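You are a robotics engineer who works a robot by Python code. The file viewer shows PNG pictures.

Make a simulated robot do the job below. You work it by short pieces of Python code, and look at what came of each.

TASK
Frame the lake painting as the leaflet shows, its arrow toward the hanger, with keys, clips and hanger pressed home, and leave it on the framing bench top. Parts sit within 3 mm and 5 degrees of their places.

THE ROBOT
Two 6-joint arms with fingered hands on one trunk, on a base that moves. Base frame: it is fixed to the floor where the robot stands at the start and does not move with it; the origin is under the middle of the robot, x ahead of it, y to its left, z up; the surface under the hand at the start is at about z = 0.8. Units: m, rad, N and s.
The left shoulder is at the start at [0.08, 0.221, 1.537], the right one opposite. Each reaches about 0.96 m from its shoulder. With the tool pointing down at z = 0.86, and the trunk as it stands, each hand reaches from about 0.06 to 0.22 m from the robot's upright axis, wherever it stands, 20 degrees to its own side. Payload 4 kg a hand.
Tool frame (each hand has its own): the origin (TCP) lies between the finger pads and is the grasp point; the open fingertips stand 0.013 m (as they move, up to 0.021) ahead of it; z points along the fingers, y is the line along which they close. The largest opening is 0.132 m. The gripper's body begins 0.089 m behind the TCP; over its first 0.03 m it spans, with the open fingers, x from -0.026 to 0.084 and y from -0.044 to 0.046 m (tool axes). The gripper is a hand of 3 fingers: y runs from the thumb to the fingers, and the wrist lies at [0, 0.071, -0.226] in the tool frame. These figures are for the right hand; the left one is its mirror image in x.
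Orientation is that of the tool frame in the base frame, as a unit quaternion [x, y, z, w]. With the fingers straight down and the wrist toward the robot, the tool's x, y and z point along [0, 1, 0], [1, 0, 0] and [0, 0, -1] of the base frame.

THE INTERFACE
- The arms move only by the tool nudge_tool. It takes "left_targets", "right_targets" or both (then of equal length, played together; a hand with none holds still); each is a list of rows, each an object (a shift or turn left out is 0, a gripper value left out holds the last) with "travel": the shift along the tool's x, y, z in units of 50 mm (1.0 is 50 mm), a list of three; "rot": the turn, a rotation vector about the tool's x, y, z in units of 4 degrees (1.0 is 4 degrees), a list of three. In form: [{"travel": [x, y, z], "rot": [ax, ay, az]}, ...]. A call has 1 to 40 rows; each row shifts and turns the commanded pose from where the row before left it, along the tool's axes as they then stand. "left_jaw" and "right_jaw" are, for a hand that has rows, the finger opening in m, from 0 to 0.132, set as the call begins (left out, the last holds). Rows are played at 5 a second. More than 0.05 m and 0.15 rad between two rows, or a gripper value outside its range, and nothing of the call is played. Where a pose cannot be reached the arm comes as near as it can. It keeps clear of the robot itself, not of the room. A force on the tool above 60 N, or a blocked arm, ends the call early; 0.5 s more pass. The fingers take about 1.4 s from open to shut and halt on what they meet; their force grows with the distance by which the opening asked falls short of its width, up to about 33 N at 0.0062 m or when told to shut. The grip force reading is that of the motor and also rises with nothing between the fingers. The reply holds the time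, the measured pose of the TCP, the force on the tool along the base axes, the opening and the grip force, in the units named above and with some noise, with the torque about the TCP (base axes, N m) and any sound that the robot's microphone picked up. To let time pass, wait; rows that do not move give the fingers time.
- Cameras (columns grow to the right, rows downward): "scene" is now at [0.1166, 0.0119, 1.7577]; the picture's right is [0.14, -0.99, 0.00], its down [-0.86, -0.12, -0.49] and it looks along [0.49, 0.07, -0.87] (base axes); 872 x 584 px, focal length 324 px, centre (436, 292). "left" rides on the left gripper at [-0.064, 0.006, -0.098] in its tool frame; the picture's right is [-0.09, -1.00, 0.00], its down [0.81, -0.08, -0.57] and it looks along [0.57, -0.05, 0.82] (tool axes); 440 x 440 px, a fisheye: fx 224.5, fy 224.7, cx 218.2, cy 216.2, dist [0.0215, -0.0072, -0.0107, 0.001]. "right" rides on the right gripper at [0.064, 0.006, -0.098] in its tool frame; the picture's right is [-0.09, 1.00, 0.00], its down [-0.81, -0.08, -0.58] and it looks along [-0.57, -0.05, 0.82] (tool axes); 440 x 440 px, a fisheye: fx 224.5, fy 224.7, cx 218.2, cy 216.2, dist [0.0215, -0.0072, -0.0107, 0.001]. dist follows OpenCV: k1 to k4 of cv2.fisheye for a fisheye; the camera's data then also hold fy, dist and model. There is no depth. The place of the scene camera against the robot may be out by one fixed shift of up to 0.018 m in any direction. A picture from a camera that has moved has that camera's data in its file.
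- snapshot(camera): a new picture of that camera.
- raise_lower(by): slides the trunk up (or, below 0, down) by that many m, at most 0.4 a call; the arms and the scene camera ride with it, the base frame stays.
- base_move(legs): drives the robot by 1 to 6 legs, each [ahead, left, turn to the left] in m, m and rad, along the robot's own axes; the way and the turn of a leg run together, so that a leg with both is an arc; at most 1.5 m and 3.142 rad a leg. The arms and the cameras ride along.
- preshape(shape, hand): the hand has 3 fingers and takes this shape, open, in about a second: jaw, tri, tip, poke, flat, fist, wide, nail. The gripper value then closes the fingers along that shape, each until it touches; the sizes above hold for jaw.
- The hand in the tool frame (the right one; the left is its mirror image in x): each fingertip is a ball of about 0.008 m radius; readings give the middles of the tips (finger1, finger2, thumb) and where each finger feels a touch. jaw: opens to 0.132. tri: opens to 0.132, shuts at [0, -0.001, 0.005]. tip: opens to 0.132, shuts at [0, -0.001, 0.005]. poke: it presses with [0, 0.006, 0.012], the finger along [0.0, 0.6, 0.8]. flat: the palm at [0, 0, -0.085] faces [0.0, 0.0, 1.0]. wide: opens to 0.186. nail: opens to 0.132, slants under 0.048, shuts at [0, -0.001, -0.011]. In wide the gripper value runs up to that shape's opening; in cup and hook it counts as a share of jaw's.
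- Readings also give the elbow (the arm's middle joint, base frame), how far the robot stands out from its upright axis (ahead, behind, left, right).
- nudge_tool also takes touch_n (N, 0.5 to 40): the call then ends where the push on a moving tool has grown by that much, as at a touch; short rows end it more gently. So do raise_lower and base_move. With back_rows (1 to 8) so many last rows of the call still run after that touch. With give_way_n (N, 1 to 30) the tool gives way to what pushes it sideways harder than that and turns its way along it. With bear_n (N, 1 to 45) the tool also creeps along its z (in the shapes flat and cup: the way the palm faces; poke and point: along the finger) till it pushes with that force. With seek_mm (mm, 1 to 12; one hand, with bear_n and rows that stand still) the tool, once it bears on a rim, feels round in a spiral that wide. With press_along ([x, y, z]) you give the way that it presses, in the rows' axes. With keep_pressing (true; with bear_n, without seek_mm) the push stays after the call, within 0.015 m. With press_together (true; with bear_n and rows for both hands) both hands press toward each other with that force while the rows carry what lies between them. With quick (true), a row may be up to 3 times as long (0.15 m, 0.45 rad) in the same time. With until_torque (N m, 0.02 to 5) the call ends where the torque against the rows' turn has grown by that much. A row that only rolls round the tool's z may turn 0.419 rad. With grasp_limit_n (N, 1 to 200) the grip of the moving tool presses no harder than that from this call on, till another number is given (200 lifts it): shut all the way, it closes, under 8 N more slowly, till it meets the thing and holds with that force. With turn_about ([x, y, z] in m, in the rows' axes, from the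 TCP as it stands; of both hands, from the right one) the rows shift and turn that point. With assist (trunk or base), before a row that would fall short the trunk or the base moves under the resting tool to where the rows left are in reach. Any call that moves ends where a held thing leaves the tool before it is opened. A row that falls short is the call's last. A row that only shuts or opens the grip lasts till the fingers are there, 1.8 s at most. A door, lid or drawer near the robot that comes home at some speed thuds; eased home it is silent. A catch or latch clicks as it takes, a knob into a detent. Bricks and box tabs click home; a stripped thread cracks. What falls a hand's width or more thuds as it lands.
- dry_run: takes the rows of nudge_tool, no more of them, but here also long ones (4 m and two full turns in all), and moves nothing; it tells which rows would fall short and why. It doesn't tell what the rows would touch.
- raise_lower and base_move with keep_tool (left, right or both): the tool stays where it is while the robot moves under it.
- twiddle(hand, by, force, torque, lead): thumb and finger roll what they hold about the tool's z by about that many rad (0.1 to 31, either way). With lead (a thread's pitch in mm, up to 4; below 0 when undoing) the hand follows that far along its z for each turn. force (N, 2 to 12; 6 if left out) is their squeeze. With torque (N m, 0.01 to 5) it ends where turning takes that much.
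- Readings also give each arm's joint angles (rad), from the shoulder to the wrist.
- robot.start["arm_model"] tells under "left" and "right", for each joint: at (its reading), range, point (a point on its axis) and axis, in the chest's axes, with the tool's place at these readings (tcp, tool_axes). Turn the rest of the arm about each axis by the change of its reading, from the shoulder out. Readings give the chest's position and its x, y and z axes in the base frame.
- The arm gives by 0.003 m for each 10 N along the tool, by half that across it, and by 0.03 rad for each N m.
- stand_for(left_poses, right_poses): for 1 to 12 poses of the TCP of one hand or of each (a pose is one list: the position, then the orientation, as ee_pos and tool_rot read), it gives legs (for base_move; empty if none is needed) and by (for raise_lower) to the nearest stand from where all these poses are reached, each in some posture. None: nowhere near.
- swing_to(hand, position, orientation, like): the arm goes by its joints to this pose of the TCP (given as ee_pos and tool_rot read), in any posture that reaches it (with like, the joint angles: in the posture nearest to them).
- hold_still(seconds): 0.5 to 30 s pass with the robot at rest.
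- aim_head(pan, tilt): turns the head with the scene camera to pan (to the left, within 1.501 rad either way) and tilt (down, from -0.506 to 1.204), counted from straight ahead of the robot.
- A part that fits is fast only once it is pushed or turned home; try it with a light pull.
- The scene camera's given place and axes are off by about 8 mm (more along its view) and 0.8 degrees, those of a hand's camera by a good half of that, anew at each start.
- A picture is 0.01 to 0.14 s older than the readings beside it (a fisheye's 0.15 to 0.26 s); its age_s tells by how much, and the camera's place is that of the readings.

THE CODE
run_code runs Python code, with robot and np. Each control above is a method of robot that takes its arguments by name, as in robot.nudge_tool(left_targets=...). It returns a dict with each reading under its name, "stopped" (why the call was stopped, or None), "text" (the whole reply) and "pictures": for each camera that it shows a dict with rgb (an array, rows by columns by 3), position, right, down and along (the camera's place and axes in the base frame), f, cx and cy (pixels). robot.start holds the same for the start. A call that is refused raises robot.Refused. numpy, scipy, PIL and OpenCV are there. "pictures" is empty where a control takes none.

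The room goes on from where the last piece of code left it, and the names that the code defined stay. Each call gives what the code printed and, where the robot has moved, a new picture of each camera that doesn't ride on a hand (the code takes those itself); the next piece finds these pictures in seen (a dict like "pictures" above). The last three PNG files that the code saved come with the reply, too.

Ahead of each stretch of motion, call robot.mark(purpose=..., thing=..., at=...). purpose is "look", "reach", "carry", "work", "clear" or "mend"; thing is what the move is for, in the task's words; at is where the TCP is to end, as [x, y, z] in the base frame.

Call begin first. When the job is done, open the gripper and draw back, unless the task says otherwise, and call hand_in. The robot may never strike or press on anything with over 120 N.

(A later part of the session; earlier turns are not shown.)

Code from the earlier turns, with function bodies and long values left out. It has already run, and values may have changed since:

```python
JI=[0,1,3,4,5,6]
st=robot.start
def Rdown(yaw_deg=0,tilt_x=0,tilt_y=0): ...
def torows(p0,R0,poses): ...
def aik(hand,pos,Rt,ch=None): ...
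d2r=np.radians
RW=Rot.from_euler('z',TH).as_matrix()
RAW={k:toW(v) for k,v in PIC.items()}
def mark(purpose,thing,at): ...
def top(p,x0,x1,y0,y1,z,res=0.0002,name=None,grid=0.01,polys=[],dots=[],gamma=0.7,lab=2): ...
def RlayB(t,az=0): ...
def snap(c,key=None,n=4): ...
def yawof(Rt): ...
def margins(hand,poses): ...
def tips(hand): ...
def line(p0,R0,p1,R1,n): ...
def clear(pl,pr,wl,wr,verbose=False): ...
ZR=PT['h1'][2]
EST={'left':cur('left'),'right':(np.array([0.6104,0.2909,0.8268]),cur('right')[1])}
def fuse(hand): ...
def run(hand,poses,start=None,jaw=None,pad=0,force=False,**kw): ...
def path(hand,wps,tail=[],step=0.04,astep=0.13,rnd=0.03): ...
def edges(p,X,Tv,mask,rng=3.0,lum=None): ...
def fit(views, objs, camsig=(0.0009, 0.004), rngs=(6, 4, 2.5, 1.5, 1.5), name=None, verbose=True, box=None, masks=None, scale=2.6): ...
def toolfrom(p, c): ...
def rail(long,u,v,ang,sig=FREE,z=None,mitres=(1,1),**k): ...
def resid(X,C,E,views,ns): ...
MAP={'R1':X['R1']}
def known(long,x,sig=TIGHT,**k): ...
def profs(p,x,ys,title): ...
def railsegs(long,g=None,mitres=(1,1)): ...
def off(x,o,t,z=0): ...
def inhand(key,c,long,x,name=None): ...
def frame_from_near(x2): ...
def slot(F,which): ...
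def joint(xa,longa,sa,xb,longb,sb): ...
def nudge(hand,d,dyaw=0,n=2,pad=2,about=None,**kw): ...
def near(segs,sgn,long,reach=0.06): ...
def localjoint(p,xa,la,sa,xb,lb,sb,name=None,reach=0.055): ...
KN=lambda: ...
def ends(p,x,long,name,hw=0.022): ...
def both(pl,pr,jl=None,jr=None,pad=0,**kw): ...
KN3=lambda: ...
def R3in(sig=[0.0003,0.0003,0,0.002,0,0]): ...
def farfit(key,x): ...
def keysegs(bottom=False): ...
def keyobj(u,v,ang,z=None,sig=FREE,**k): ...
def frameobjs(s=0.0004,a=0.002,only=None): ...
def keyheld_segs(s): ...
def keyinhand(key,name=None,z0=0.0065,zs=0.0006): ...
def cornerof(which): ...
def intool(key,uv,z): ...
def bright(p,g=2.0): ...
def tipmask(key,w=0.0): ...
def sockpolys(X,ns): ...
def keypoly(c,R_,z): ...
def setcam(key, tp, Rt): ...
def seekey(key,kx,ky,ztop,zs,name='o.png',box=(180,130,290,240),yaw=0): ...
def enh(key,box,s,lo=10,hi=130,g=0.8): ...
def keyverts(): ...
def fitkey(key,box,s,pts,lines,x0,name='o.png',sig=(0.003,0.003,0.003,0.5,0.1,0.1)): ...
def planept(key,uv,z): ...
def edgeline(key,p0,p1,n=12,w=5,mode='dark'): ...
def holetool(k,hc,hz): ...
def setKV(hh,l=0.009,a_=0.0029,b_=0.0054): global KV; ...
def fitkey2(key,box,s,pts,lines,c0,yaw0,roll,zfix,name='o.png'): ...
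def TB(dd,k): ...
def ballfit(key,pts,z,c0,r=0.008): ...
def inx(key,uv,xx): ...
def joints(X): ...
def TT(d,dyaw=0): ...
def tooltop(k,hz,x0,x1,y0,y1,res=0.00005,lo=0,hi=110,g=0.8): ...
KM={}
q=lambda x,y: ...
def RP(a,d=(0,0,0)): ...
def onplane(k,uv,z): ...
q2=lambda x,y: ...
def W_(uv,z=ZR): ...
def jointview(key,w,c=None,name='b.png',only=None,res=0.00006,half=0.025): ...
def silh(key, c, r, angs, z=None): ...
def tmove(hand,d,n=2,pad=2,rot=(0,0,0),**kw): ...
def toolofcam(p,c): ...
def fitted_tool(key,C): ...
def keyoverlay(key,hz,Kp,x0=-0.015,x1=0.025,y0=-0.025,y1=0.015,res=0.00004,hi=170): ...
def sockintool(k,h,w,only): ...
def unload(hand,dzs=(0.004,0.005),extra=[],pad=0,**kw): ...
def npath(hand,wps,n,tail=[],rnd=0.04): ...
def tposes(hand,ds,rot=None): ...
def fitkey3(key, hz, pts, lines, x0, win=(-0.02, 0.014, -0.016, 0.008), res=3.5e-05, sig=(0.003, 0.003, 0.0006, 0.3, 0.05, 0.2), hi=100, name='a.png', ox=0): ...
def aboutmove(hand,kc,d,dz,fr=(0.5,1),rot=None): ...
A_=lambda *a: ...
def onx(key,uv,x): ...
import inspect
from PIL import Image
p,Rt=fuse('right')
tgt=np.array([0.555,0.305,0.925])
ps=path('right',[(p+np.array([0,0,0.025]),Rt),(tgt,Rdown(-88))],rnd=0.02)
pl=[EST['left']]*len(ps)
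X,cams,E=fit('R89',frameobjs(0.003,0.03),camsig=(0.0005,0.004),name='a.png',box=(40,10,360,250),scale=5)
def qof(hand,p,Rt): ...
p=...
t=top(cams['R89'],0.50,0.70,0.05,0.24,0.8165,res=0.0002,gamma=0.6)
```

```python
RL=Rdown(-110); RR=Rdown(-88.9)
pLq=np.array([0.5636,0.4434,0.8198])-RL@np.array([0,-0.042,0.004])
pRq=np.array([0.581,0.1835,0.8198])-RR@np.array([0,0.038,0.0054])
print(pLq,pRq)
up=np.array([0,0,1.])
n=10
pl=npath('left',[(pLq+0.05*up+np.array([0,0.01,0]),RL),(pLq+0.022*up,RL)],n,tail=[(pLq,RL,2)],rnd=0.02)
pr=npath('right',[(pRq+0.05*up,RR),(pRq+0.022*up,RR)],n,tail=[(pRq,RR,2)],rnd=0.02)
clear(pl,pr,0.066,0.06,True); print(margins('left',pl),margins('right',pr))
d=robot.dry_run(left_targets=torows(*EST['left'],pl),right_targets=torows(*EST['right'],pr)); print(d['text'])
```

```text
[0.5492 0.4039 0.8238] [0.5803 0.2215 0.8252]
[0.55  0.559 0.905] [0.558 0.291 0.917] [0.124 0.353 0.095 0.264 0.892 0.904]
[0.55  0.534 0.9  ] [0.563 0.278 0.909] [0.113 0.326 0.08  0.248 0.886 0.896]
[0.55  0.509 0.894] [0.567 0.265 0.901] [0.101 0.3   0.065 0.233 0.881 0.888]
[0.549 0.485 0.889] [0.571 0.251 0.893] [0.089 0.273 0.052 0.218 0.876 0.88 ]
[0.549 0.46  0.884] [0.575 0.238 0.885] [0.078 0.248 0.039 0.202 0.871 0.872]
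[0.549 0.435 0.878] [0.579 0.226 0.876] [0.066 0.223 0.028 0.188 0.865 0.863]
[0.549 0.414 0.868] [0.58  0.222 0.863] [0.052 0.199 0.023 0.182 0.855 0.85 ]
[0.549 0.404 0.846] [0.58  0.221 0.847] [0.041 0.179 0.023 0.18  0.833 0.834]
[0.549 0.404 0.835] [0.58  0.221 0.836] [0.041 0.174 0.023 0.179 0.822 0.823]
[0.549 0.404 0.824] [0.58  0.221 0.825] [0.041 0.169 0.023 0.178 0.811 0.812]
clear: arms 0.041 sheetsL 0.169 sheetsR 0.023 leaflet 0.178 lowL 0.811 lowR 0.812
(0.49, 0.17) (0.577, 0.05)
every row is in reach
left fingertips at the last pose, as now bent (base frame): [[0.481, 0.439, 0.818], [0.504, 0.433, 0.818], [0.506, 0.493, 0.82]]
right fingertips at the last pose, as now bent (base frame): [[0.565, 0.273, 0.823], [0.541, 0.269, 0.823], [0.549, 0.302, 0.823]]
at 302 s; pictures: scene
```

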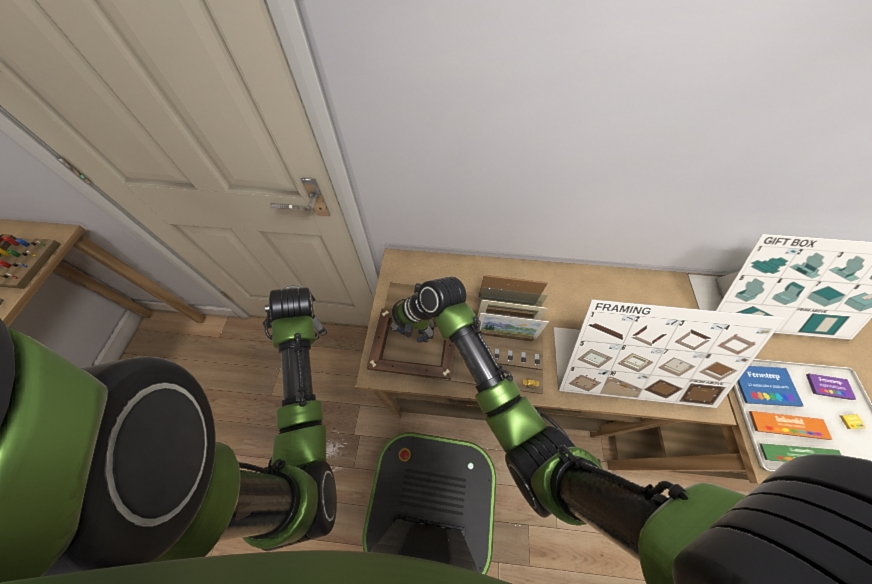

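```python
mark('mend','frame (square it)',pRq)
r=both(pl,pr,0.066,0.06,pad=3,grasp_limit_n=25)
snap('right','R90'); snap('left','L88')
Image.fromarray(np.hstack([enh('L88',(0,0,440,440),2,5,170),enh('R90',(0,0,440,440),2,5,170)])).save('a.png')
for h in('left','right'):
    p,Rt=EST[h]; print(h,(p+tips(h)@Rt.T).round(4))
```

```text
t 305.0 stopped None
left pos [0.5482 0.4036 0.8234] yaw -109.81 z [-0.003   0.0048 -1.    ] F [-0.2  0.5 -0.9] T [0.02 0.04 0.02] w 0.0659 g 0.0 q [-0.28 -0.15  1.61 -0.71 -1.44 -1.55]
   fused [0.5483 0.4038 0.8241] err mm [-0.9 -0.1  0.3] deg [0.27 0.15 0.22]
right pos [0.5802 0.2216 0.8272] yaw -89.03 z [-0.004   0.0002 -1.    ] F [-0.1  0.   0. ] T [-0.01  0.   -0.01] w 0.0596 g 0.1 q [-0.44  0.07  1.38  0.68 -1.22  1.82]
   fused [0.5802 0.2203 0.8262] err mm [-0.  -1.2  1. ] deg [-0.03  0.16 -0.11]
left [[0.5232 0.3691 0.8192]
 [0.5458 0.3603 0.819 ]
 [0.5628 0.4428 0.8201]]
right [[0.5929 0.1836 0.8213]
 [0.5692 0.1827 0.8199]
 [0.5793 0.2592 0.8218]]
at 305 s; pictures: scene, a.png
```

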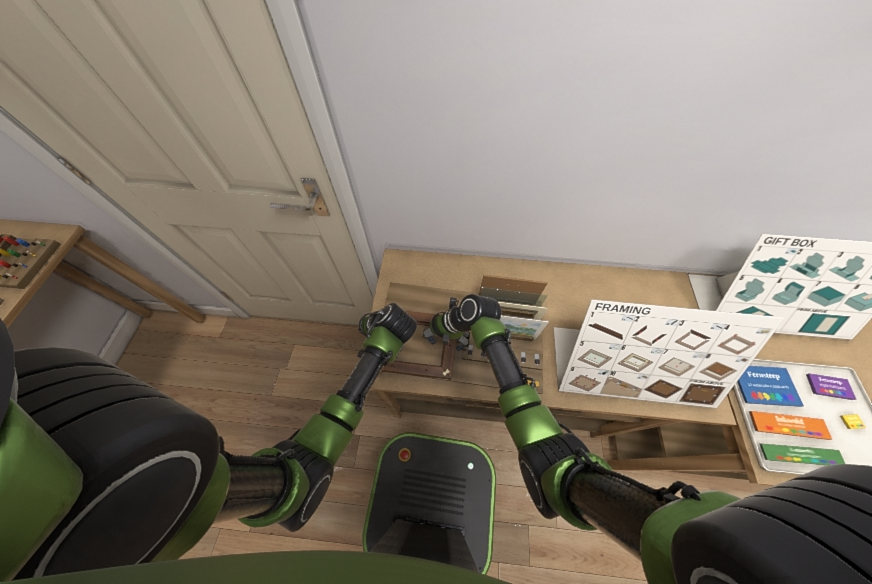

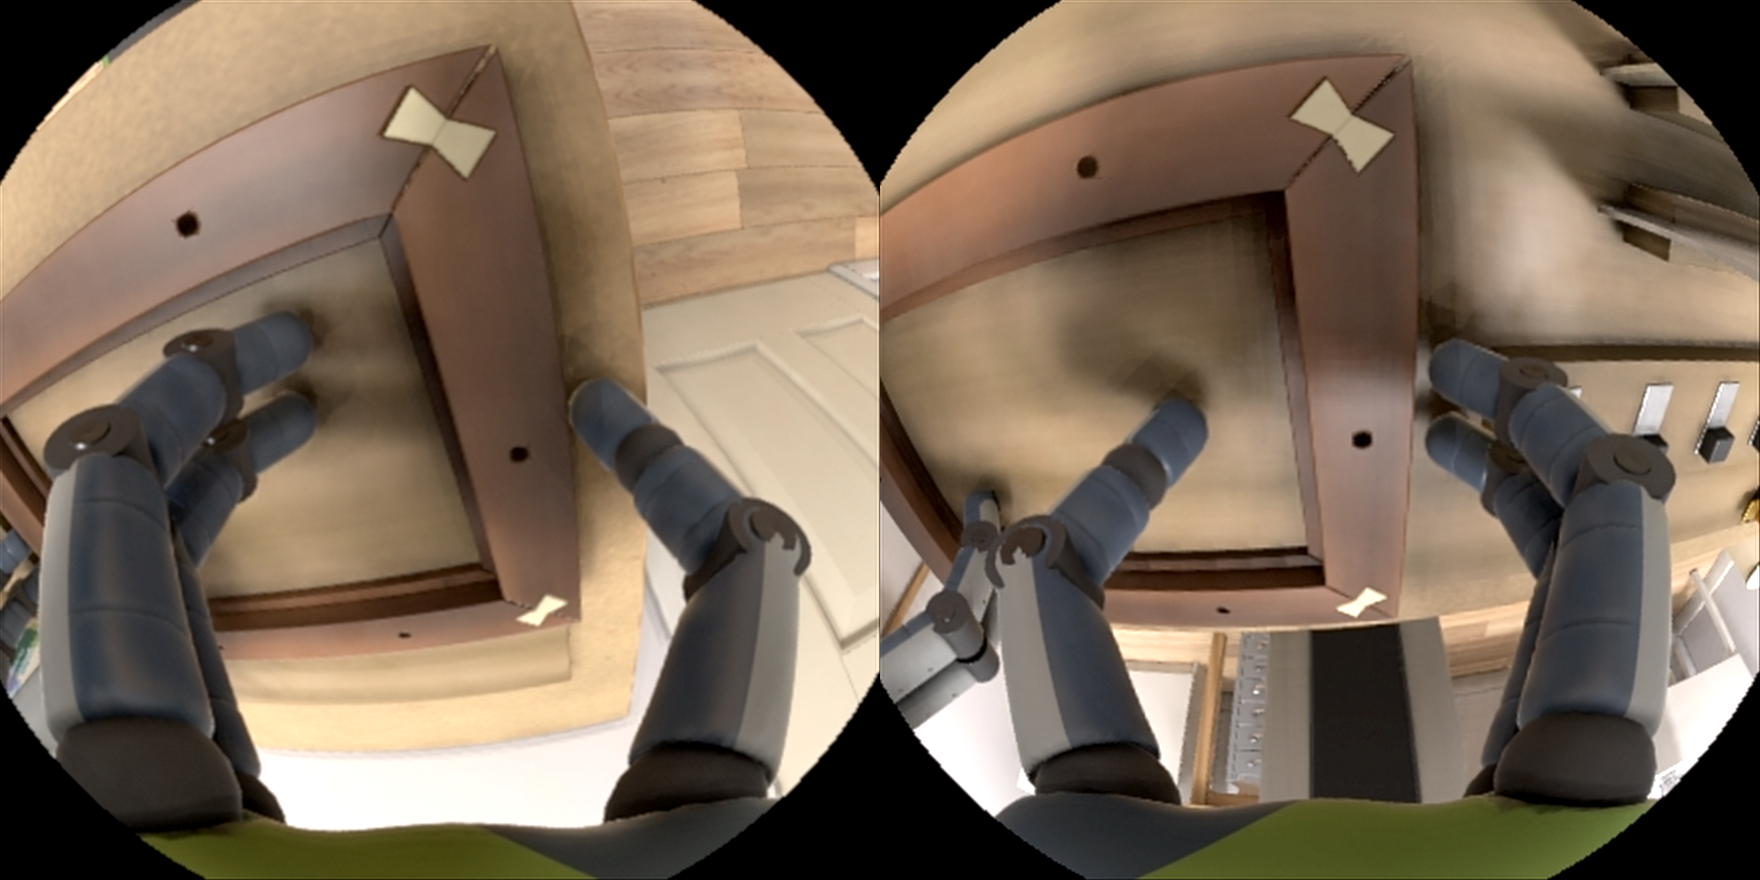

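```python
def angles(kl,kr):
    if kl:
        Xl,_,_=fit(kl,frameobjs(0.003,0.03,only=('R2','R3','R4')),camsig=(0.0005,0.003),verbose=False)
        print(kl,{k:(x[:2].round(4).tolist(),round(float((np.degrees(x[3])+45)%90-45),2)) for k,x in Xl.items()})
    if kr:
        Xr,_,_=fit(kr,frameobjs(0.003,0.03,only=('R1','R2','R4')),camsig=(0.0005,0.003),verbose=False)
        print(kr,{k:(x[:2].round(4).tolist(),round(float((np.degrees(x[3])+45)%90-45),2)) for k,x in Xr.items()})
angles('L88','R90')
pl_,Rl_=EST['left']; pr_,Rr_=EST['right']
pl=line(pl_,Rl_,pl_+np.array([0,-0.0045,-0.0005]),Rl_,3); pr=line(pr_,Rr_,pr_+np.array([0,0.0055,-0.0015]),Rr_,3)
mark('mend','frame (square it)',pr[-1][0])
r=both(pl,pr,pad=3)
print(RW.T@st['left_mean force'],RW.T@st['right_mean force'],st.get('left_touch'),st.get('right_touch'))
snap('right','R91'); snap('left','L89'); angles('L89','R91')
Image.fromarray(np.hstack([enh('L89',(0,0,440,440),2,5,170),enh('R91',(0,0,440,440),2,5,170)])).save('a.png')
```

```text
L88 {'R2': ([0.4942, 0.3111], 1.27), 'R3': ([0.5672, 0.4203], 0.06), 'R4': ([0.6497, 0.315], 1.62)}
R90 {'R1': ([0.5735, 0.2081], 0.22), 'R2': ([0.4919, 0.3133], 1.13), 'R4': ([0.6511, 0.3132], 1.32)}
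t 306.7 stopped None
  | left_touch: [-, -, [0.0029, -0.0352, 0.0041]]
  | right_touch: [[0.0113, 0.0315, 0.0051], [-0.0115, 0.0322, 0.0048], -]
left pos [0.5498 0.3986 0.8246] yaw -109.81 z [-0.0015  0.0024 -1.    ] F [-1.2  1.7 -0.6] T [-0.06  0.01  0.01] w 0.0659 g 0.0 q [-0.29 -0.14  1.6  -0.71 -1.45 -1.54]
   fused [0.5498 0.399  0.8243] err mm [ 1.2 -0.3  0.8] deg [-0.07 -0.02  0.02]
right pos [0.5794 0.2254 0.8257] yaw -88.80 z [-0.004   0.0002 -1.    ] F [ 0.4 -1.7 -0.2] T [ 0.05 -0.03 -0.01] w 0.0605 g 0.0 q [-0.45  0.08  1.37  0.68 -1.21  1.83]
   fused [0.5794 0.2248 0.8256] err mm [-0.8 -1.3  1.2] deg [0.05 0.04 0.11]
[-0.0152  1.5218  0.49  ] [ 0.2078 -1.4233 -0.09  ] [None, None, [0.0029, -0.0352, 0.0041]] [[0.0113, 0.0315, 0.0051], [-0.0115, 0.0322, 0.0048], None]
L89 {'R2': ([0.4907, 0.3129], 1.24), 'R3': ([0.569, 0.419], 0.6), 'R4': ([0.6504, 0.3147], 1.08)}
R91 {'R1': ([0.5725, 0.2081], 0.63), 'R2': ([0.4906, 0.3125], 1.3), 'R4': ([0.6506, 0.3138], 1.08)}
at 307 s; pictures: scene, a.png
```

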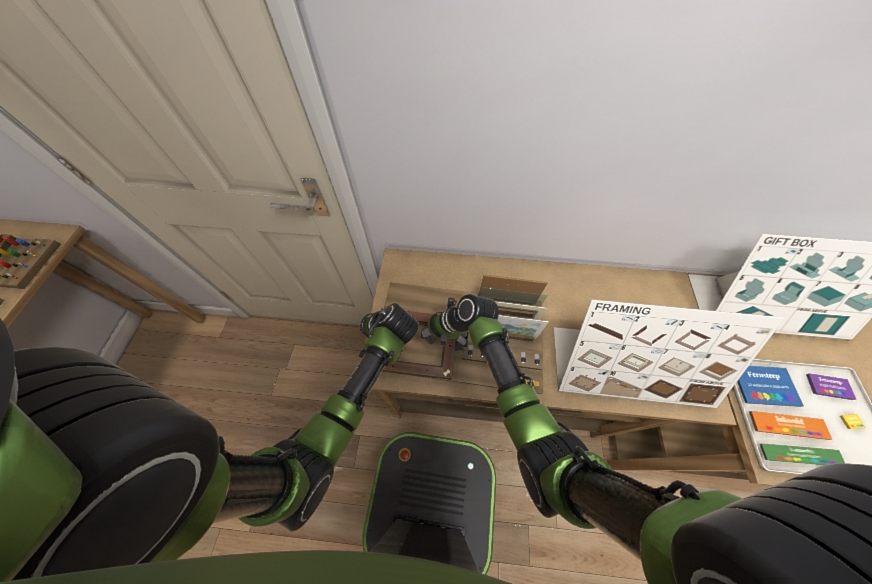

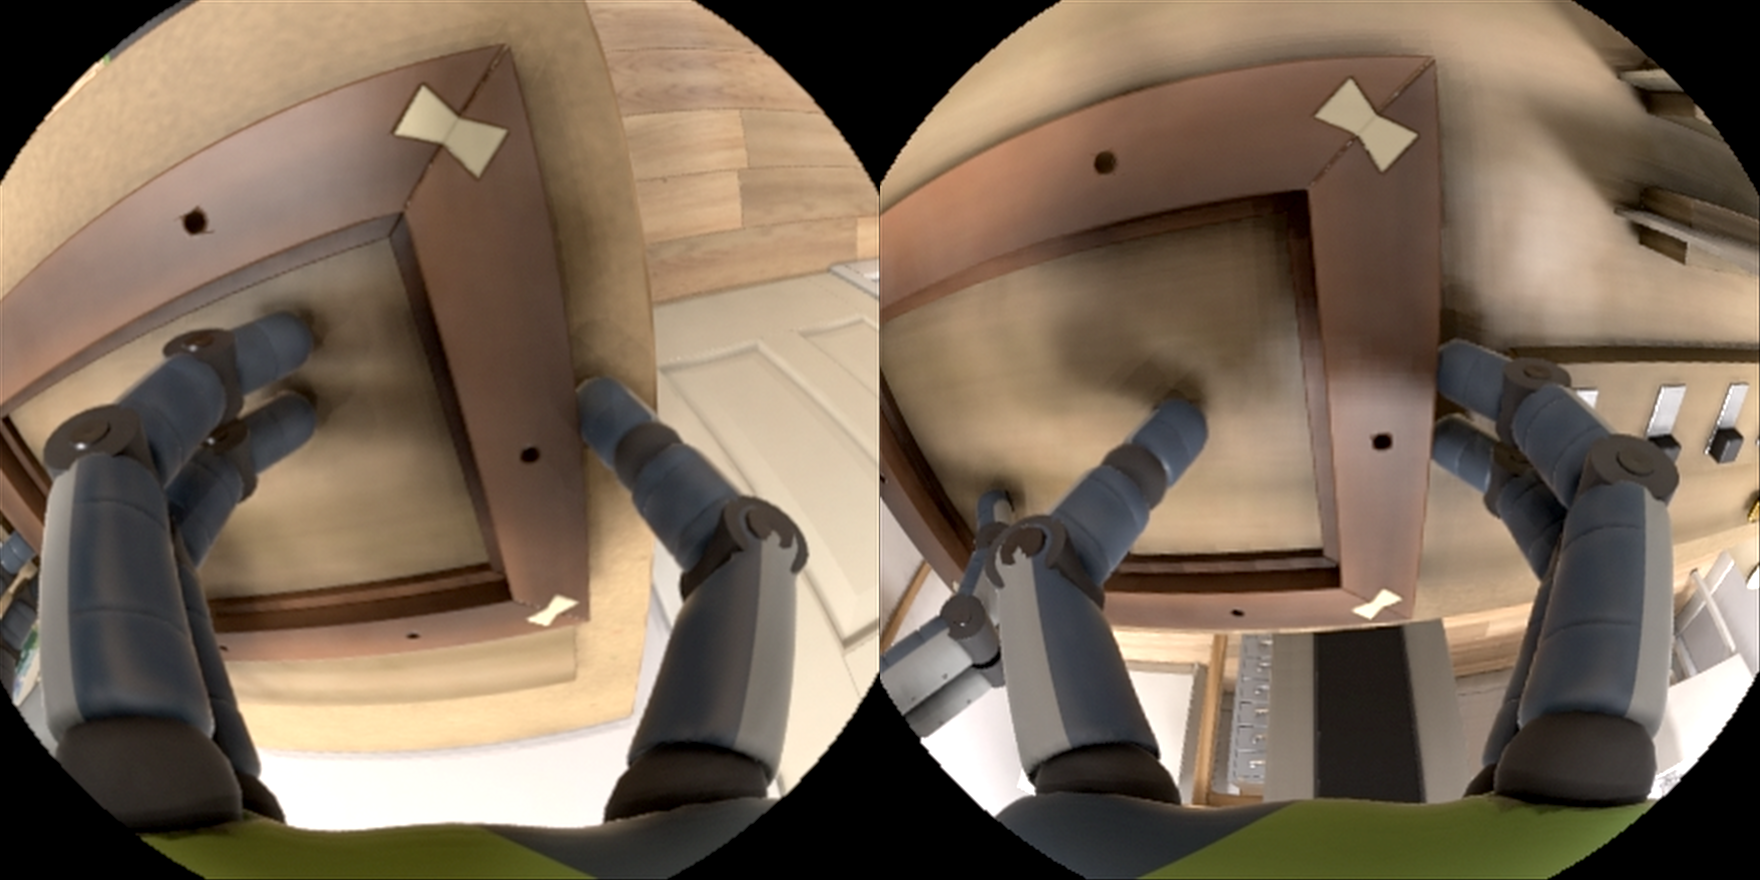

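```python
pl_,Rl_=EST['left']; pr_,Rr_=EST['right']
pl=line(pl_,Rl_,pl_+np.array([0,-0.002,0]),Rl_,2); pr=line(pr_,Rr_,pr_+np.array([0,0.0022,0]),Rr_,2)
r=both(pl,pr,pad=3)
print(RW.T@st['left_mean force'],RW.T@st['right_mean force'],st.get('left_touch'),st.get('right_touch'))
snap('right','R92'); snap('left','L90'); angles('L90','R92')
Image.fromarray(np.hstack([enh('L90',(0,0,440,440),2,5,170),enh('R92',(0,0,440,440),2,5,170)])).save('a.png')
```

```text
t 308.2 stopped None
  | left_touch: [-, -, [0.0027, -0.0367, 0.004]]
  | right_touch: [[0.0107, 0.0329, 0.0058], [-0.0119, 0.0329, 0.0054], -]
left pos [0.549  0.3973 0.8231] yaw -109.69 z [-0.001   0.0043 -1.    ] F [0.  3.8 0.3] T [ 0.03 -0.01  0.06] w 0.0665 g 0.0 q [-0.29 -0.14  1.6  -0.71 -1.46 -1.54]
   fused [0.5488 0.398  0.8232] err mm [-0.6  0.9 -0.9] deg [ 0.09 -0.01  0.14]
right pos [0.5791 0.2269 0.8255] yaw -88.80 z [-0.0041 -0.0018 -1.    ] F [ 0.5 -5.6 -0.1] T [-0.04 -0.02  0.03] w 0.0607 g 0.1 q [-0.45  0.08  1.37  0.67 -1.21  1.84]
   fused [0.5794 0.2265 0.8256] err mm [-0.3 -0.9  0.3] deg [-0.15 -0.08 -0.01]
[-0.4046  3.8118  0.71  ] [ 0.2768 -4.2198  0.51  ] [None, None, [0.0027, -0.0367, 0.004]] [[0.0107, 0.0329, 0.0058], [-0.0119, 0.0329, 0.0054], None]
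L90 {'R2': ([0.4897, 0.3131], 1.18), 'R3': ([0.5679, 0.4191], 1.28), 'R4': ([0.6493, 0.3158], 1.1)}
R92 {'R1': ([0.5729, 0.208], 1.14), 'R2': ([0.4921, 0.3116], 0.61), 'R4': ([0.6506, 0.3148], 0.98)}
at 308 s; pictures: scene, a.png
```

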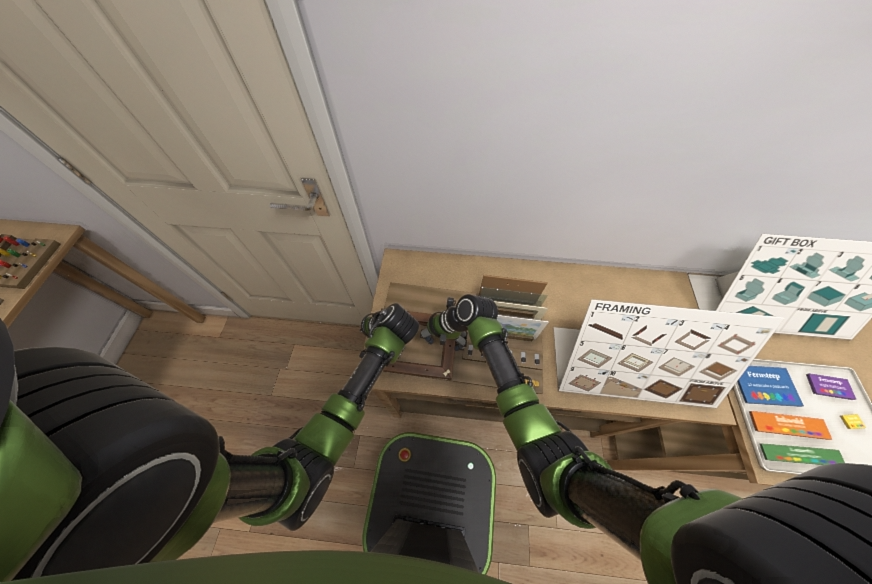

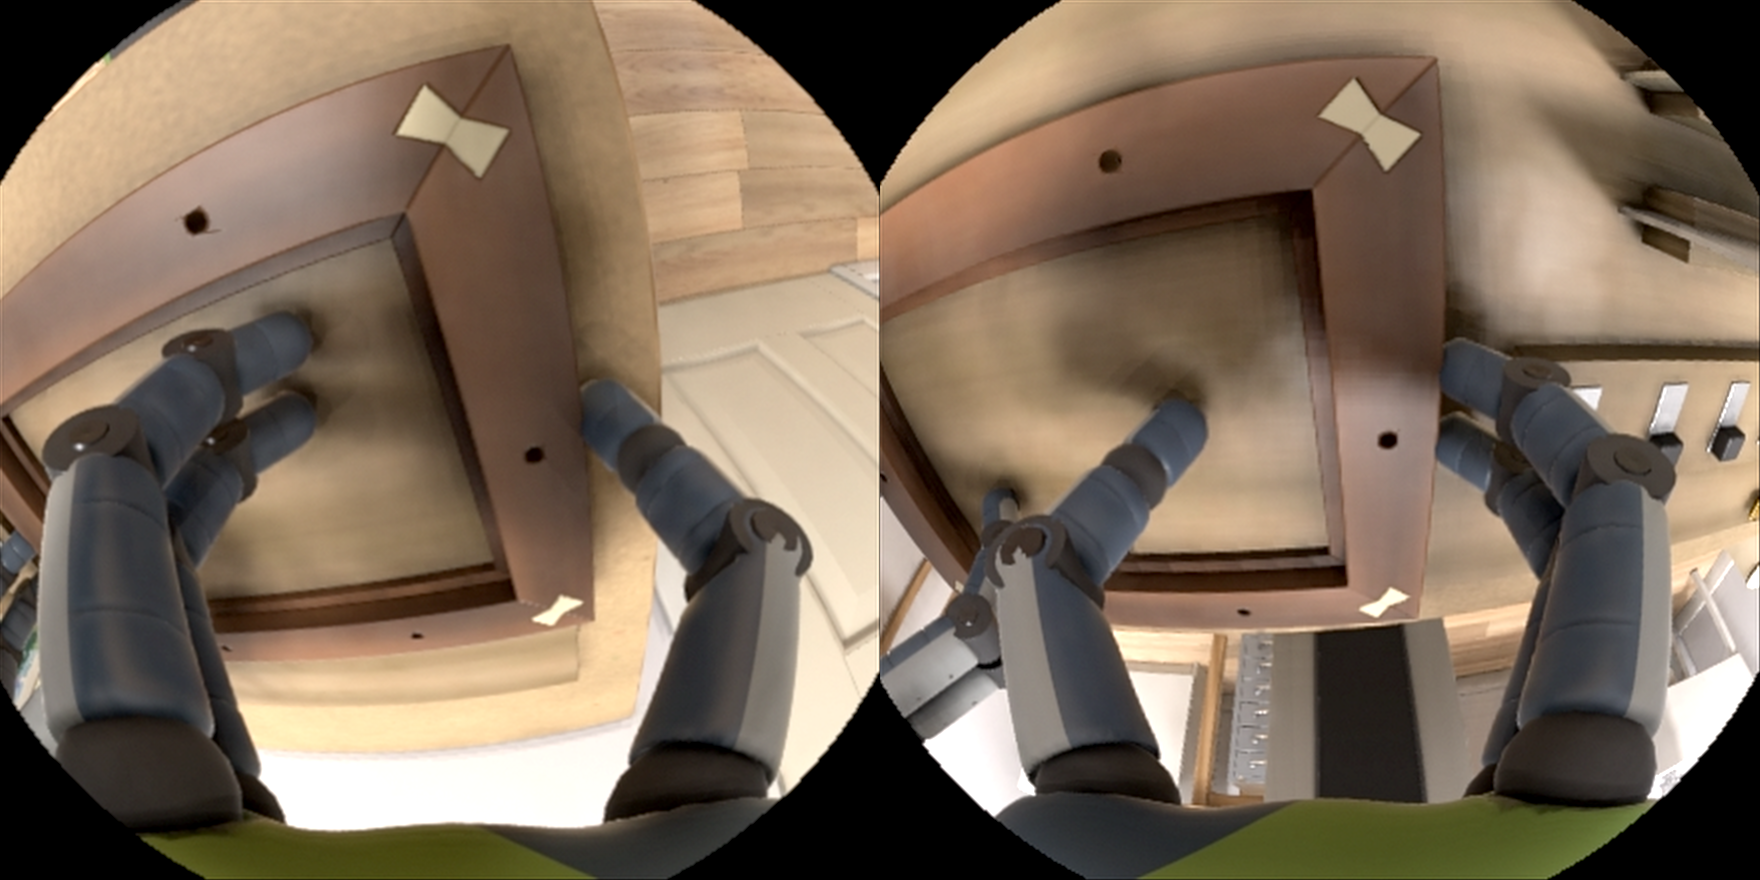

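```python
pl_,Rl_=EST['left']; pr_,Rr_=EST['right']
pl=[(pl_+np.array(d),Rl_) for d in([0,0.003,0],[0,0.006,0.004],[0,0.006,0.022])]
pr=[(pr_+np.array(d),Rr_) for d in([0,-0.003,0],[0,-0.006,0.004],[0,-0.007,0.022])]
mark('clear','frame',pr[-1][0])
r=both(pl,pr,pad=3)
snap('right','R93'); snap('left','L91'); angles('L91','R93')
Image.fromarray(np.hstack([enh('L91',(0,0,440,440),2,5,170),enh('R93',(0,0,440,440),2,5,170)])).save('a.png')
```

```text
t 309.5 stopped None
left pos [0.5493 0.4032 0.8464] yaw -109.70 z [-0.0015  0.0024 -1.    ] F [-0.9 -0.7  0.4] T [-0.   -0.02  0.01] w 0.065 g 0.1 q [-0.28 -0.16  1.68 -0.7  -1.49 -1.59]
   fused [0.5492 0.4034 0.8461] err mm [ 0.2 -0.4  0.7] deg [-0.12 -0.03 -0.05]
right pos [0.5799 0.2207 0.8487] yaw -89.03 z [-0.0041 -0.0018 -1.    ] F [-0.1 -0.2  0.2] T [-0.   -0.02 -0.01] w 0.0589 g 0.0 q [-0.44  0.06  1.46  0.66 -1.27  1.87]
   fused [0.5799 0.2202 0.8474] err mm [ 0.4  0.4 -0.1] deg [ 0.1   0.06 -0.12]
L91 {'R2': ([0.4901, 0.3134], 1.31), 'R3': ([0.5681, 0.4193], 1.25), 'R4': ([0.6494, 0.3162], 1.15)}
R93 {'R1': ([0.5731, 0.2082], 1.23), 'R2': ([0.4921, 0.3115], 0.71), 'R4': ([0.6509, 0.3146], 1.15)}
at 310 s; pictures: scene, a.png
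```

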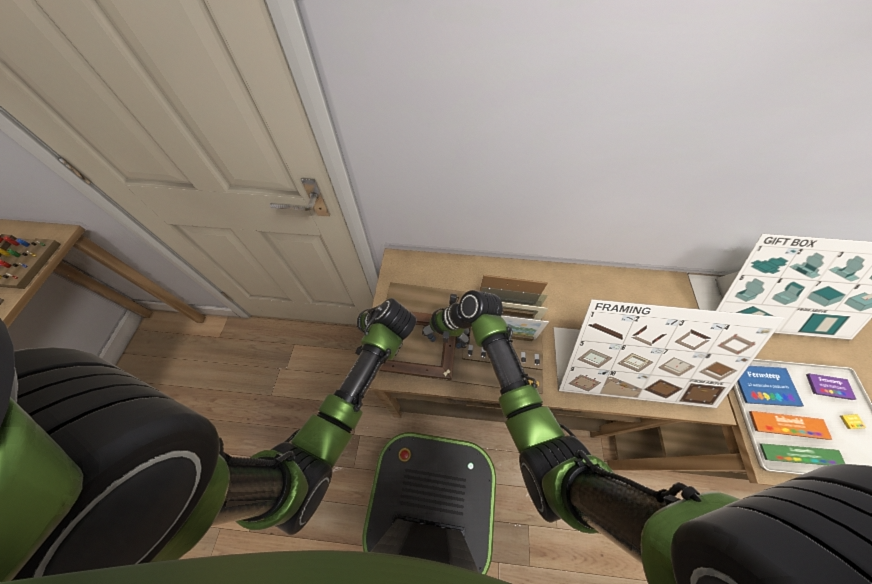

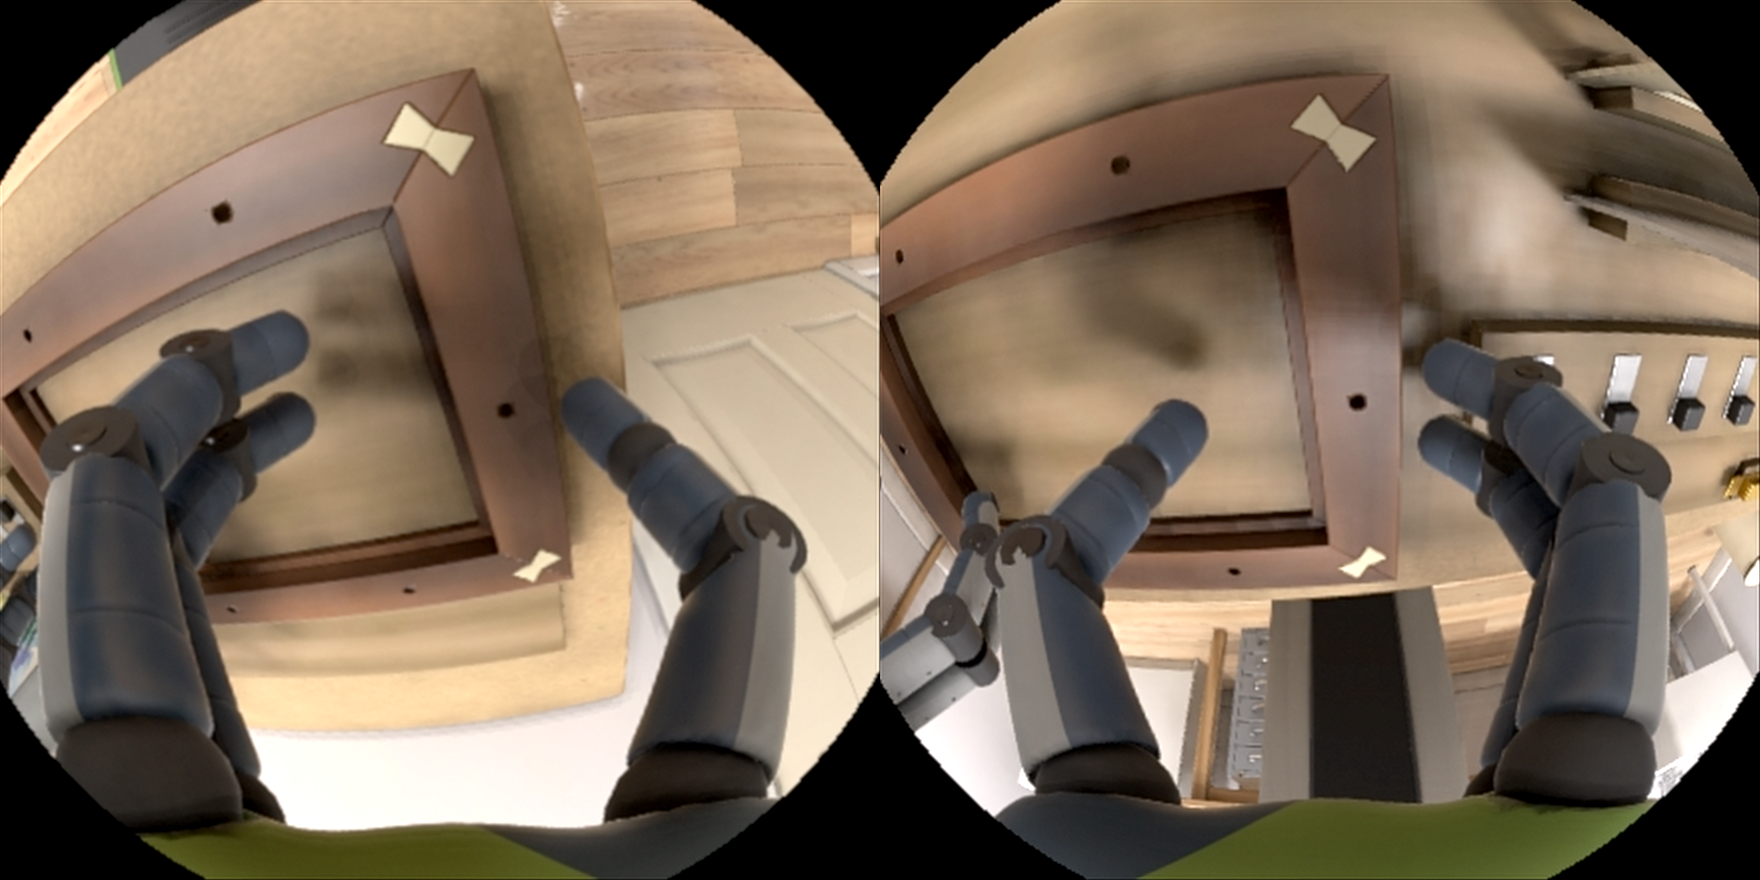

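```python
def setframe(cu,cv,yaw):
    global FRM
    FRM=np.array([cu,cv,yaw]); c,s=np.cos(d2r(yaw)),np.sin(d2r(yaw))
    for k,(a,b,y) in dict(R1=(0,-0.105,-90),R3=(0,0.105,90),R2=(-0.08,0,180),R4=(0.08,0,0)).items():
        MAP[k]=np.array([cu+c*a-s*b,cv+s*a+c*b,ZR,d2r(yaw+y),0,0])
setframe(0.5706,0.3139,1.2)
for park in [(0.46,0.0,0.89),(0.44,-0.02,0.88),(0.43,-0.04,0.88),(0.42,0.0,0.86)]:
    print(park,margins('right',[(np.array(park),Rdown(-90))]))
    for u in (0.634,0.714):
        clear([(np.array([u,0.0485,0.934]),Rdown(-180))],[(np.array(park),Rdown(-90))],0.012,0.025)
```

```text
(0.46, 0.0, 0.89) (0.265, 0.64)
clear: arms 0.014 sheetsL -0.008 sheetsR 0.085 leaflet 0.084 lowL 0.921 lowR 0.877
clear: arms 0.073 sheetsL -0.008 sheetsR 0.085 leaflet 0.084 lowL 0.921 lowR 0.877
(0.44, -0.02, 0.88) (0.232, 0.74)
clear: arms 0.044 sheetsL -0.008 sheetsR 0.098 leaflet 0.084 lowL 0.921 lowR 0.867
clear: arms 0.102 sheetsL -0.008 sheetsR 0.098 leaflet 0.084 lowL 0.921 lowR 0.867
(0.43, -0.04, 0.88) (0.176, 0.84)
clear: arms 0.065 sheetsL -0.008 sheetsR 0.108 leaflet 0.081 lowL 0.921 lowR 0.867
clear: arms 0.122 sheetsL -0.008 sheetsR 0.108 leaflet 0.081 lowL 0.921 lowR 0.867
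(0.42, 0.0, 0.86) (0.332, 0.68)
clear: arms 0.051 sheetsL -0.008 sheetsR 0.112 leaflet 0.101 lowL 0.921 lowR 0.847
clear: arms 0.114 sheetsL -0.008 sheetsR 0.112 leaflet 0.101 lowL 0.921 lowR 0.847
at 310 s; pictures: none, as the robot has not moved
```

```python
PARK=np.array([0.42,-0.02,0.87])
mid=np.array([0.700,0.215,0.975])
n=14
pl=npath('left',[(np.array([0.565,0.39,0.89]),Rdown(-120)),(mid,Rdown(-176))],n,rnd=0.03)
pr=npath('right',[(np.array([0.525,0.185,0.88]),Rdown(-90)),(PARK,Rdown(-90))],n,rnd=0.03)
clear(pl,pr,0.03,0.04,True); print(margins('left',pl),margins('right',pr))
d=robot.dry_run(left_targets=torows(*EST['left'],pl),right_targets=torows(*EST['right'],pr)); print(d['text'])
```

```text
[0.556 0.397 0.866] [0.563 0.21  0.857] [0.046 0.186 0.035 0.174 0.853 0.844]
[0.564 0.389 0.884] [0.547 0.199 0.867] [0.051 0.192 0.039 0.171 0.871 0.854]
[0.574 0.378 0.896] [0.532 0.187 0.875] [0.054 0.187 0.037 0.168 0.883 0.862]
[0.586 0.363 0.903] [0.519 0.172 0.878] [0.059 0.173 0.037 0.161 0.89  0.865]
[0.597 0.348 0.91 ] [0.509 0.153 0.878] [0.07  0.159 0.039 0.152 0.897 0.865]
[0.609 0.333 0.917] [0.499 0.134 0.878] [0.084 0.145 0.045 0.142 0.904 0.865]
[0.62  0.319 0.925] [0.489 0.115 0.877] [0.098 0.133 0.053 0.134 0.912 0.864]
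[0.631 0.304 0.932] [0.479 0.096 0.876] [0.114 0.122 0.061 0.128 0.919 0.863]
[0.643 0.289 0.939] [0.469 0.076 0.875] [0.132 0.11  0.069 0.124 0.926 0.862]
[0.654 0.274 0.946] [0.459 0.057 0.874] [0.15  0.099 0.078 0.118 0.933 0.861]
[0.666 0.259 0.953] [0.45  0.038 0.873] [0.169 0.089 0.087 0.108 0.94  0.86 ]
[0.677 0.245 0.961] [0.44  0.019 0.872] [0.189 0.08  0.096 0.099 0.948 0.859]
[0.689 0.23  0.968] [ 0.43  -0.001  0.871] [0.21  0.069 0.105 0.094 0.955 0.858]
[0.7   0.215 0.975] [ 0.42 -0.02  0.87] [0.231 0.059 0.114 0.093 0.962 0.857]
clear: arms 0.046 sheetsL 0.059 sheetsR 0.035 leaflet 0.093 lowL 0.853 lowR 0.844
(0.418, 0.1) (0.25, 0.1)
right hand would fall short: row 14 (row 14: the arm would meet the robot's body; short by 0.013 m and 0.0 rad; the last pose is in reach with the trunk moved by 0.05 m; with assist the robot looks for a place from which the rows are in reach)
left fingertips at the last pose, as now bent (base frame): [[0.628, 0.298, 0.969], [0.632, 0.274, 0.969], [0.711, 0.301, 0.97]]
right fingertips at the last pose, as now bent (base frame): [[0.436, -0.006, 0.866], [0.412, -0.009, 0.866], [0.415, 0.068, 0.867]]
at 310 s; pictures: scene
```

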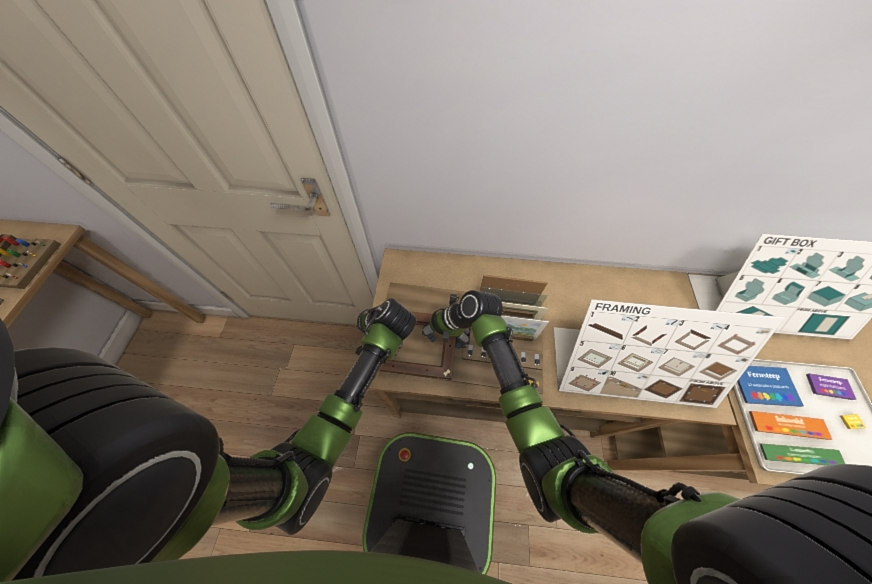

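```python
def dry(pl=None,pr=None):
    a={}
    if pl: a['left_targets']=torows(*EST['left'],pl)
    if pr: a['right_targets']=torows(*EST['right'],pr)
    t=robot.dry_run(**a)['text']; return '\n'.join(l for l in t.split('\n') if 'fingertips' not in l)
for park,yw in [((0.435,-0.03,0.86),-90),((0.44,-0.04,0.86),-90),((0.43,-0.02,0.85),-90),((0.44,-0.03,0.87),-70)]:
    pr=npath('right',[(np.array([0.525,0.185,0.88]),Rdown(-90)),(np.array(park),Rdown(yw))],n,rnd=0.03)
    print(park,yw,dry(pl,pr),margins('right',pr)); clear([(np.array([0.634,0.0485,0.934]),Rdown(-180))],pr[-1:],0.012,0.025)
def lay(t,u0=0.6366,v=0.3139,z0=0.813,L=0.125): return (np.array([u0-L*np.cos(d2r(t)),v,z0+L*np.sin(d2r(t))]),RlayB(t))
seq=pl+[(np.array([0.714,0.0485,0.97]),Rdown(-180)),(np.array([0.714,0.0485,0.934]),Rdown(-180)),(np.array([0.754,0.0485,0.934]),Rdown(-180)),(np.array([0.754,0.0485,0.965]),Rdown(-180)),(np.array([0.634,0.0485,0.934]),Rdown(-180)),(np.array([0.634,0.0485,0.965]),Rdown(-180)),(np.array([0.634,0.25,0.965]),Rdown(-180))]+[lay(t) for t in (80,70,60,50,40,30,25,20,15)]+[(np.array([0.50,0.3139,0.86]),RlayB(t)) for t in (20,30,40,50,60,70,80)]
print(len(seq)); print(dry(seq))
```

```text
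(0.435, -0.03, 0.86) -90 every row is in reach (0.249, 0.09)
clear: arms 0.060 sheetsL -0.008 sheetsR 0.097 leaflet 0.075 lowL 0.921 lowR 0.847
(0.44, -0.04, 0.86) -90 every row is in reach (0.224, 0.09)
clear: arms 0.065 sheetsL -0.008 sheetsR 0.093 leaflet 0.066 lowL 0.921 lowR 0.847
(0.43, -0.02, 0.85) -90 right hand would fall short: row 14 (row 14: the arm would meet the robot's body; short by 0.005 m and 0.0 rad; the last pose is in reach with the trunk moved by 0.05 m; with assist the robot looks for a place from which the rows are in reach) (0.297, 0.09)
clear: arms 0.060 sheetsL -0.008 sheetsR 0.101 leaflet 0.079 lowL 0.921 lowR 0.837
(0.44, -0.03, 0.87) -70 every row is in reach (0.037, 0.1)
clear: arms 0.037 sheetsL -0.008 sheetsR 0.097 leaflet 0.068 lowL 0.921 lowR 0.857
37
left hand would fall short: row 19, 21, 22, 23, 24, 25, 26, 27, 28, 29, 30, 31, 32, 33, 34, 35, 36, 37 (row 19: the arm would meet the other arm; short by 0.032 m and 0.0 rad; another posture of the arm reaches the last pose; with assist the robot looks for a place from which the rows are in reach)
at 310 s; pictures: scene
```

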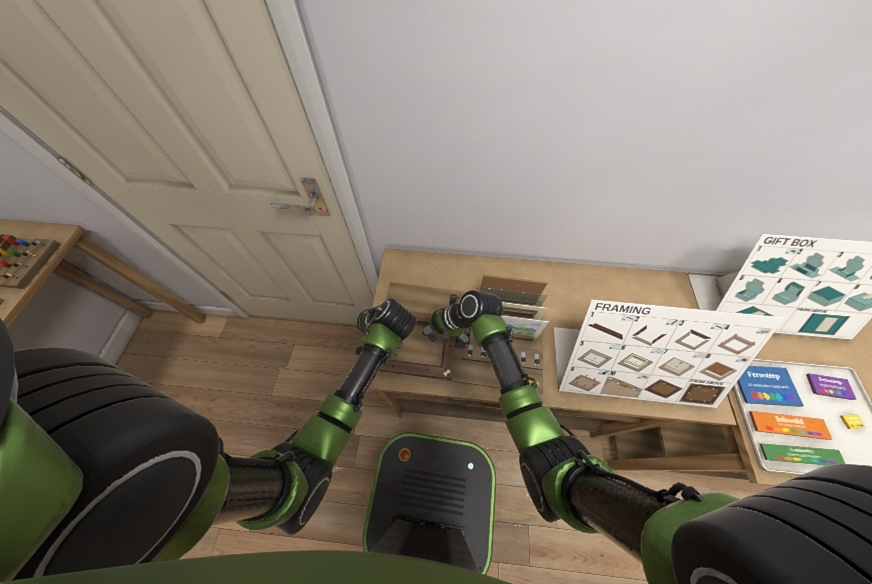

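```python
PARK=np.array([0.438,-0.035,0.862])
pr=npath('right',[(np.array([0.525,0.185,0.88]),Rdown(-90)),(PARK,Rdown(-90))],n,rnd=0.03)
print(dry(seq,pr+[pr[-1]]*(len(seq)-len(pr))))
for i,a in enumerate(seq): print(i+1,a[0].round(3),round(float(np.degrees(np.arcsin(-a[1][2,2]))),1))
```

```text
every row is in reach
1 [0.556 0.397 0.866] 89.9
2 [0.564 0.389 0.884] 90.0
3 [0.574 0.378 0.896] 90.0
4 [0.586 0.363 0.903] 90.0
code245:4: RuntimeWarning: invalid value encountered in arcsin
  for i,a in enumerate(seq): print(i+1,a[0].round(3),round(float(np.degrees(np.arcsin(-a[1][2,2]))),1))
5 [0.597 0.348 0.91 ] nan
6 [0.609 0.333 0.917] 90.0
7 [0.62  0.319 0.925] 90.0
8 [0.631 0.304 0.932] 90.0
9 [0.643 0.289 0.939] nan
10 [0.654 0.274 0.946] 90.0
11 [0.666 0.259 0.953] 90.0
12 [0.677 0.245 0.961] 90.0
13 [0.689 0.23  0.968] 90.0
14 [0.7   0.215 0.975] 90.0
15 [0.714 0.048 0.97 ] 90.0
16 [0.714 0.048 0.934] 90.0
17 [0.754 0.048 0.934] 90.0
18 [0.754 0.048 0.965] 90.0
19 [0.634 0.048 0.934] 90.0
20 [0.634 0.048 0.965] 90.0
21 [0.634 0.25  0.965] 90.0
22 [0.615 0.314 0.936] 80.0
23 [0.594 0.314 0.93 ] 70.0
24 [0.574 0.314 0.921] 60.0
25 [0.556 0.314 0.909] 50.0
26 [0.541 0.314 0.893] 40.0
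27 [0.528 0.314 0.876] 30.0
28 [0.523 0.314 0.866] 25.0
29 [0.519 0.314 0.856] 20.0
30 [0.516 0.314 0.845] 15.0
31 [0.5   0.314 0.86 ] 20.0
32 [0.5   0.314 0.86 ] 30.0
33 [0.5   0.314 0.86 ] 40.0
34 [0.5   0.314 0.86 ] 50.0
35 [0.5   0.314 0.86 ] 60.0
36 [0.5   0.314 0.86 ] 70.0
37 [0.5   0.314 0.86 ] 80.0
at 310 s; pictures: scene
```

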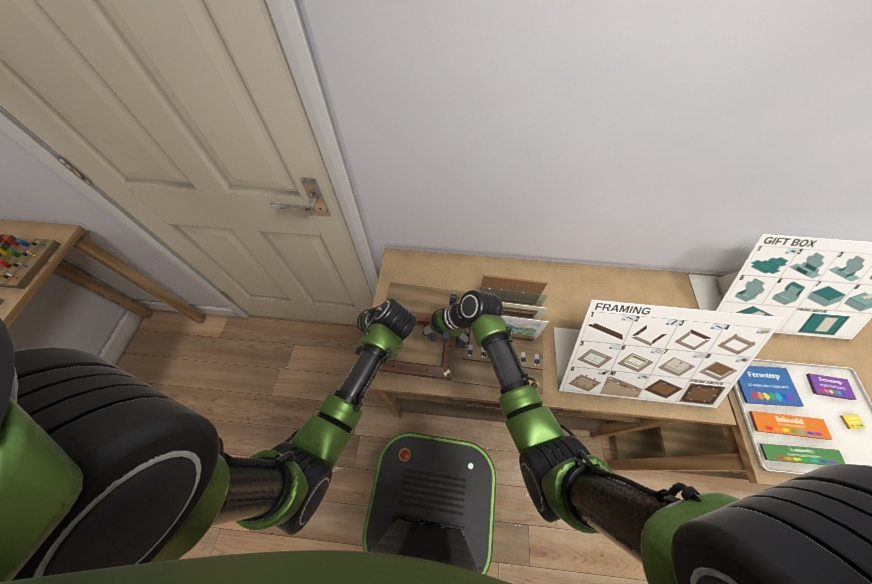

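```python
mark('reach','glass',[0.714,0.0485,0.934])
r=both(pl,pr,0.014,0.028,pad=3)
snap('left','L92',n=6); snap('scene','S37',n=6); snap('right','R94')
Image.fromarray(enh('L92',(0,0,440,440),3,5,200)).save('a.png')
Image.fromarray(enh('S37',(350,250,580,410),6,5,220)).save('b.png')
```

```text
t 313.7 stopped None
left pos [0.6992 0.2153 0.9748] yaw -176.21 z [-0.0042  0.0015 -1.    ] F [0.  0.  0.1] T [-0.   -0.02  0.02] w 0.0139 g 0.1 q [-0.48  0.23  1.61 -0.36 -1.24 -2.59]
   fused [0.6994 0.2153 0.9746] err mm [-0.6  0.3 -0.4] deg [ 0.14  0.28 -0.21]
right pos [ 0.4381 -0.0351  0.863 ] yaw -89.83 z [-0.0001 -0.002  -1.    ] F [0.6 0.3 0. ] T [ 0.    0.03 -0.03] w 0.0274 g 0.0 q [ 0.37 -0.38  1.92  0.66 -1.78  1.25]
   fused [ 0.4383 -0.0353  0.8629] err mm [ 0.3 -0.3  0.9] deg [-0.14 -0.04  0.17]
at 314 s; pictures: scene, a.png, b.png
```

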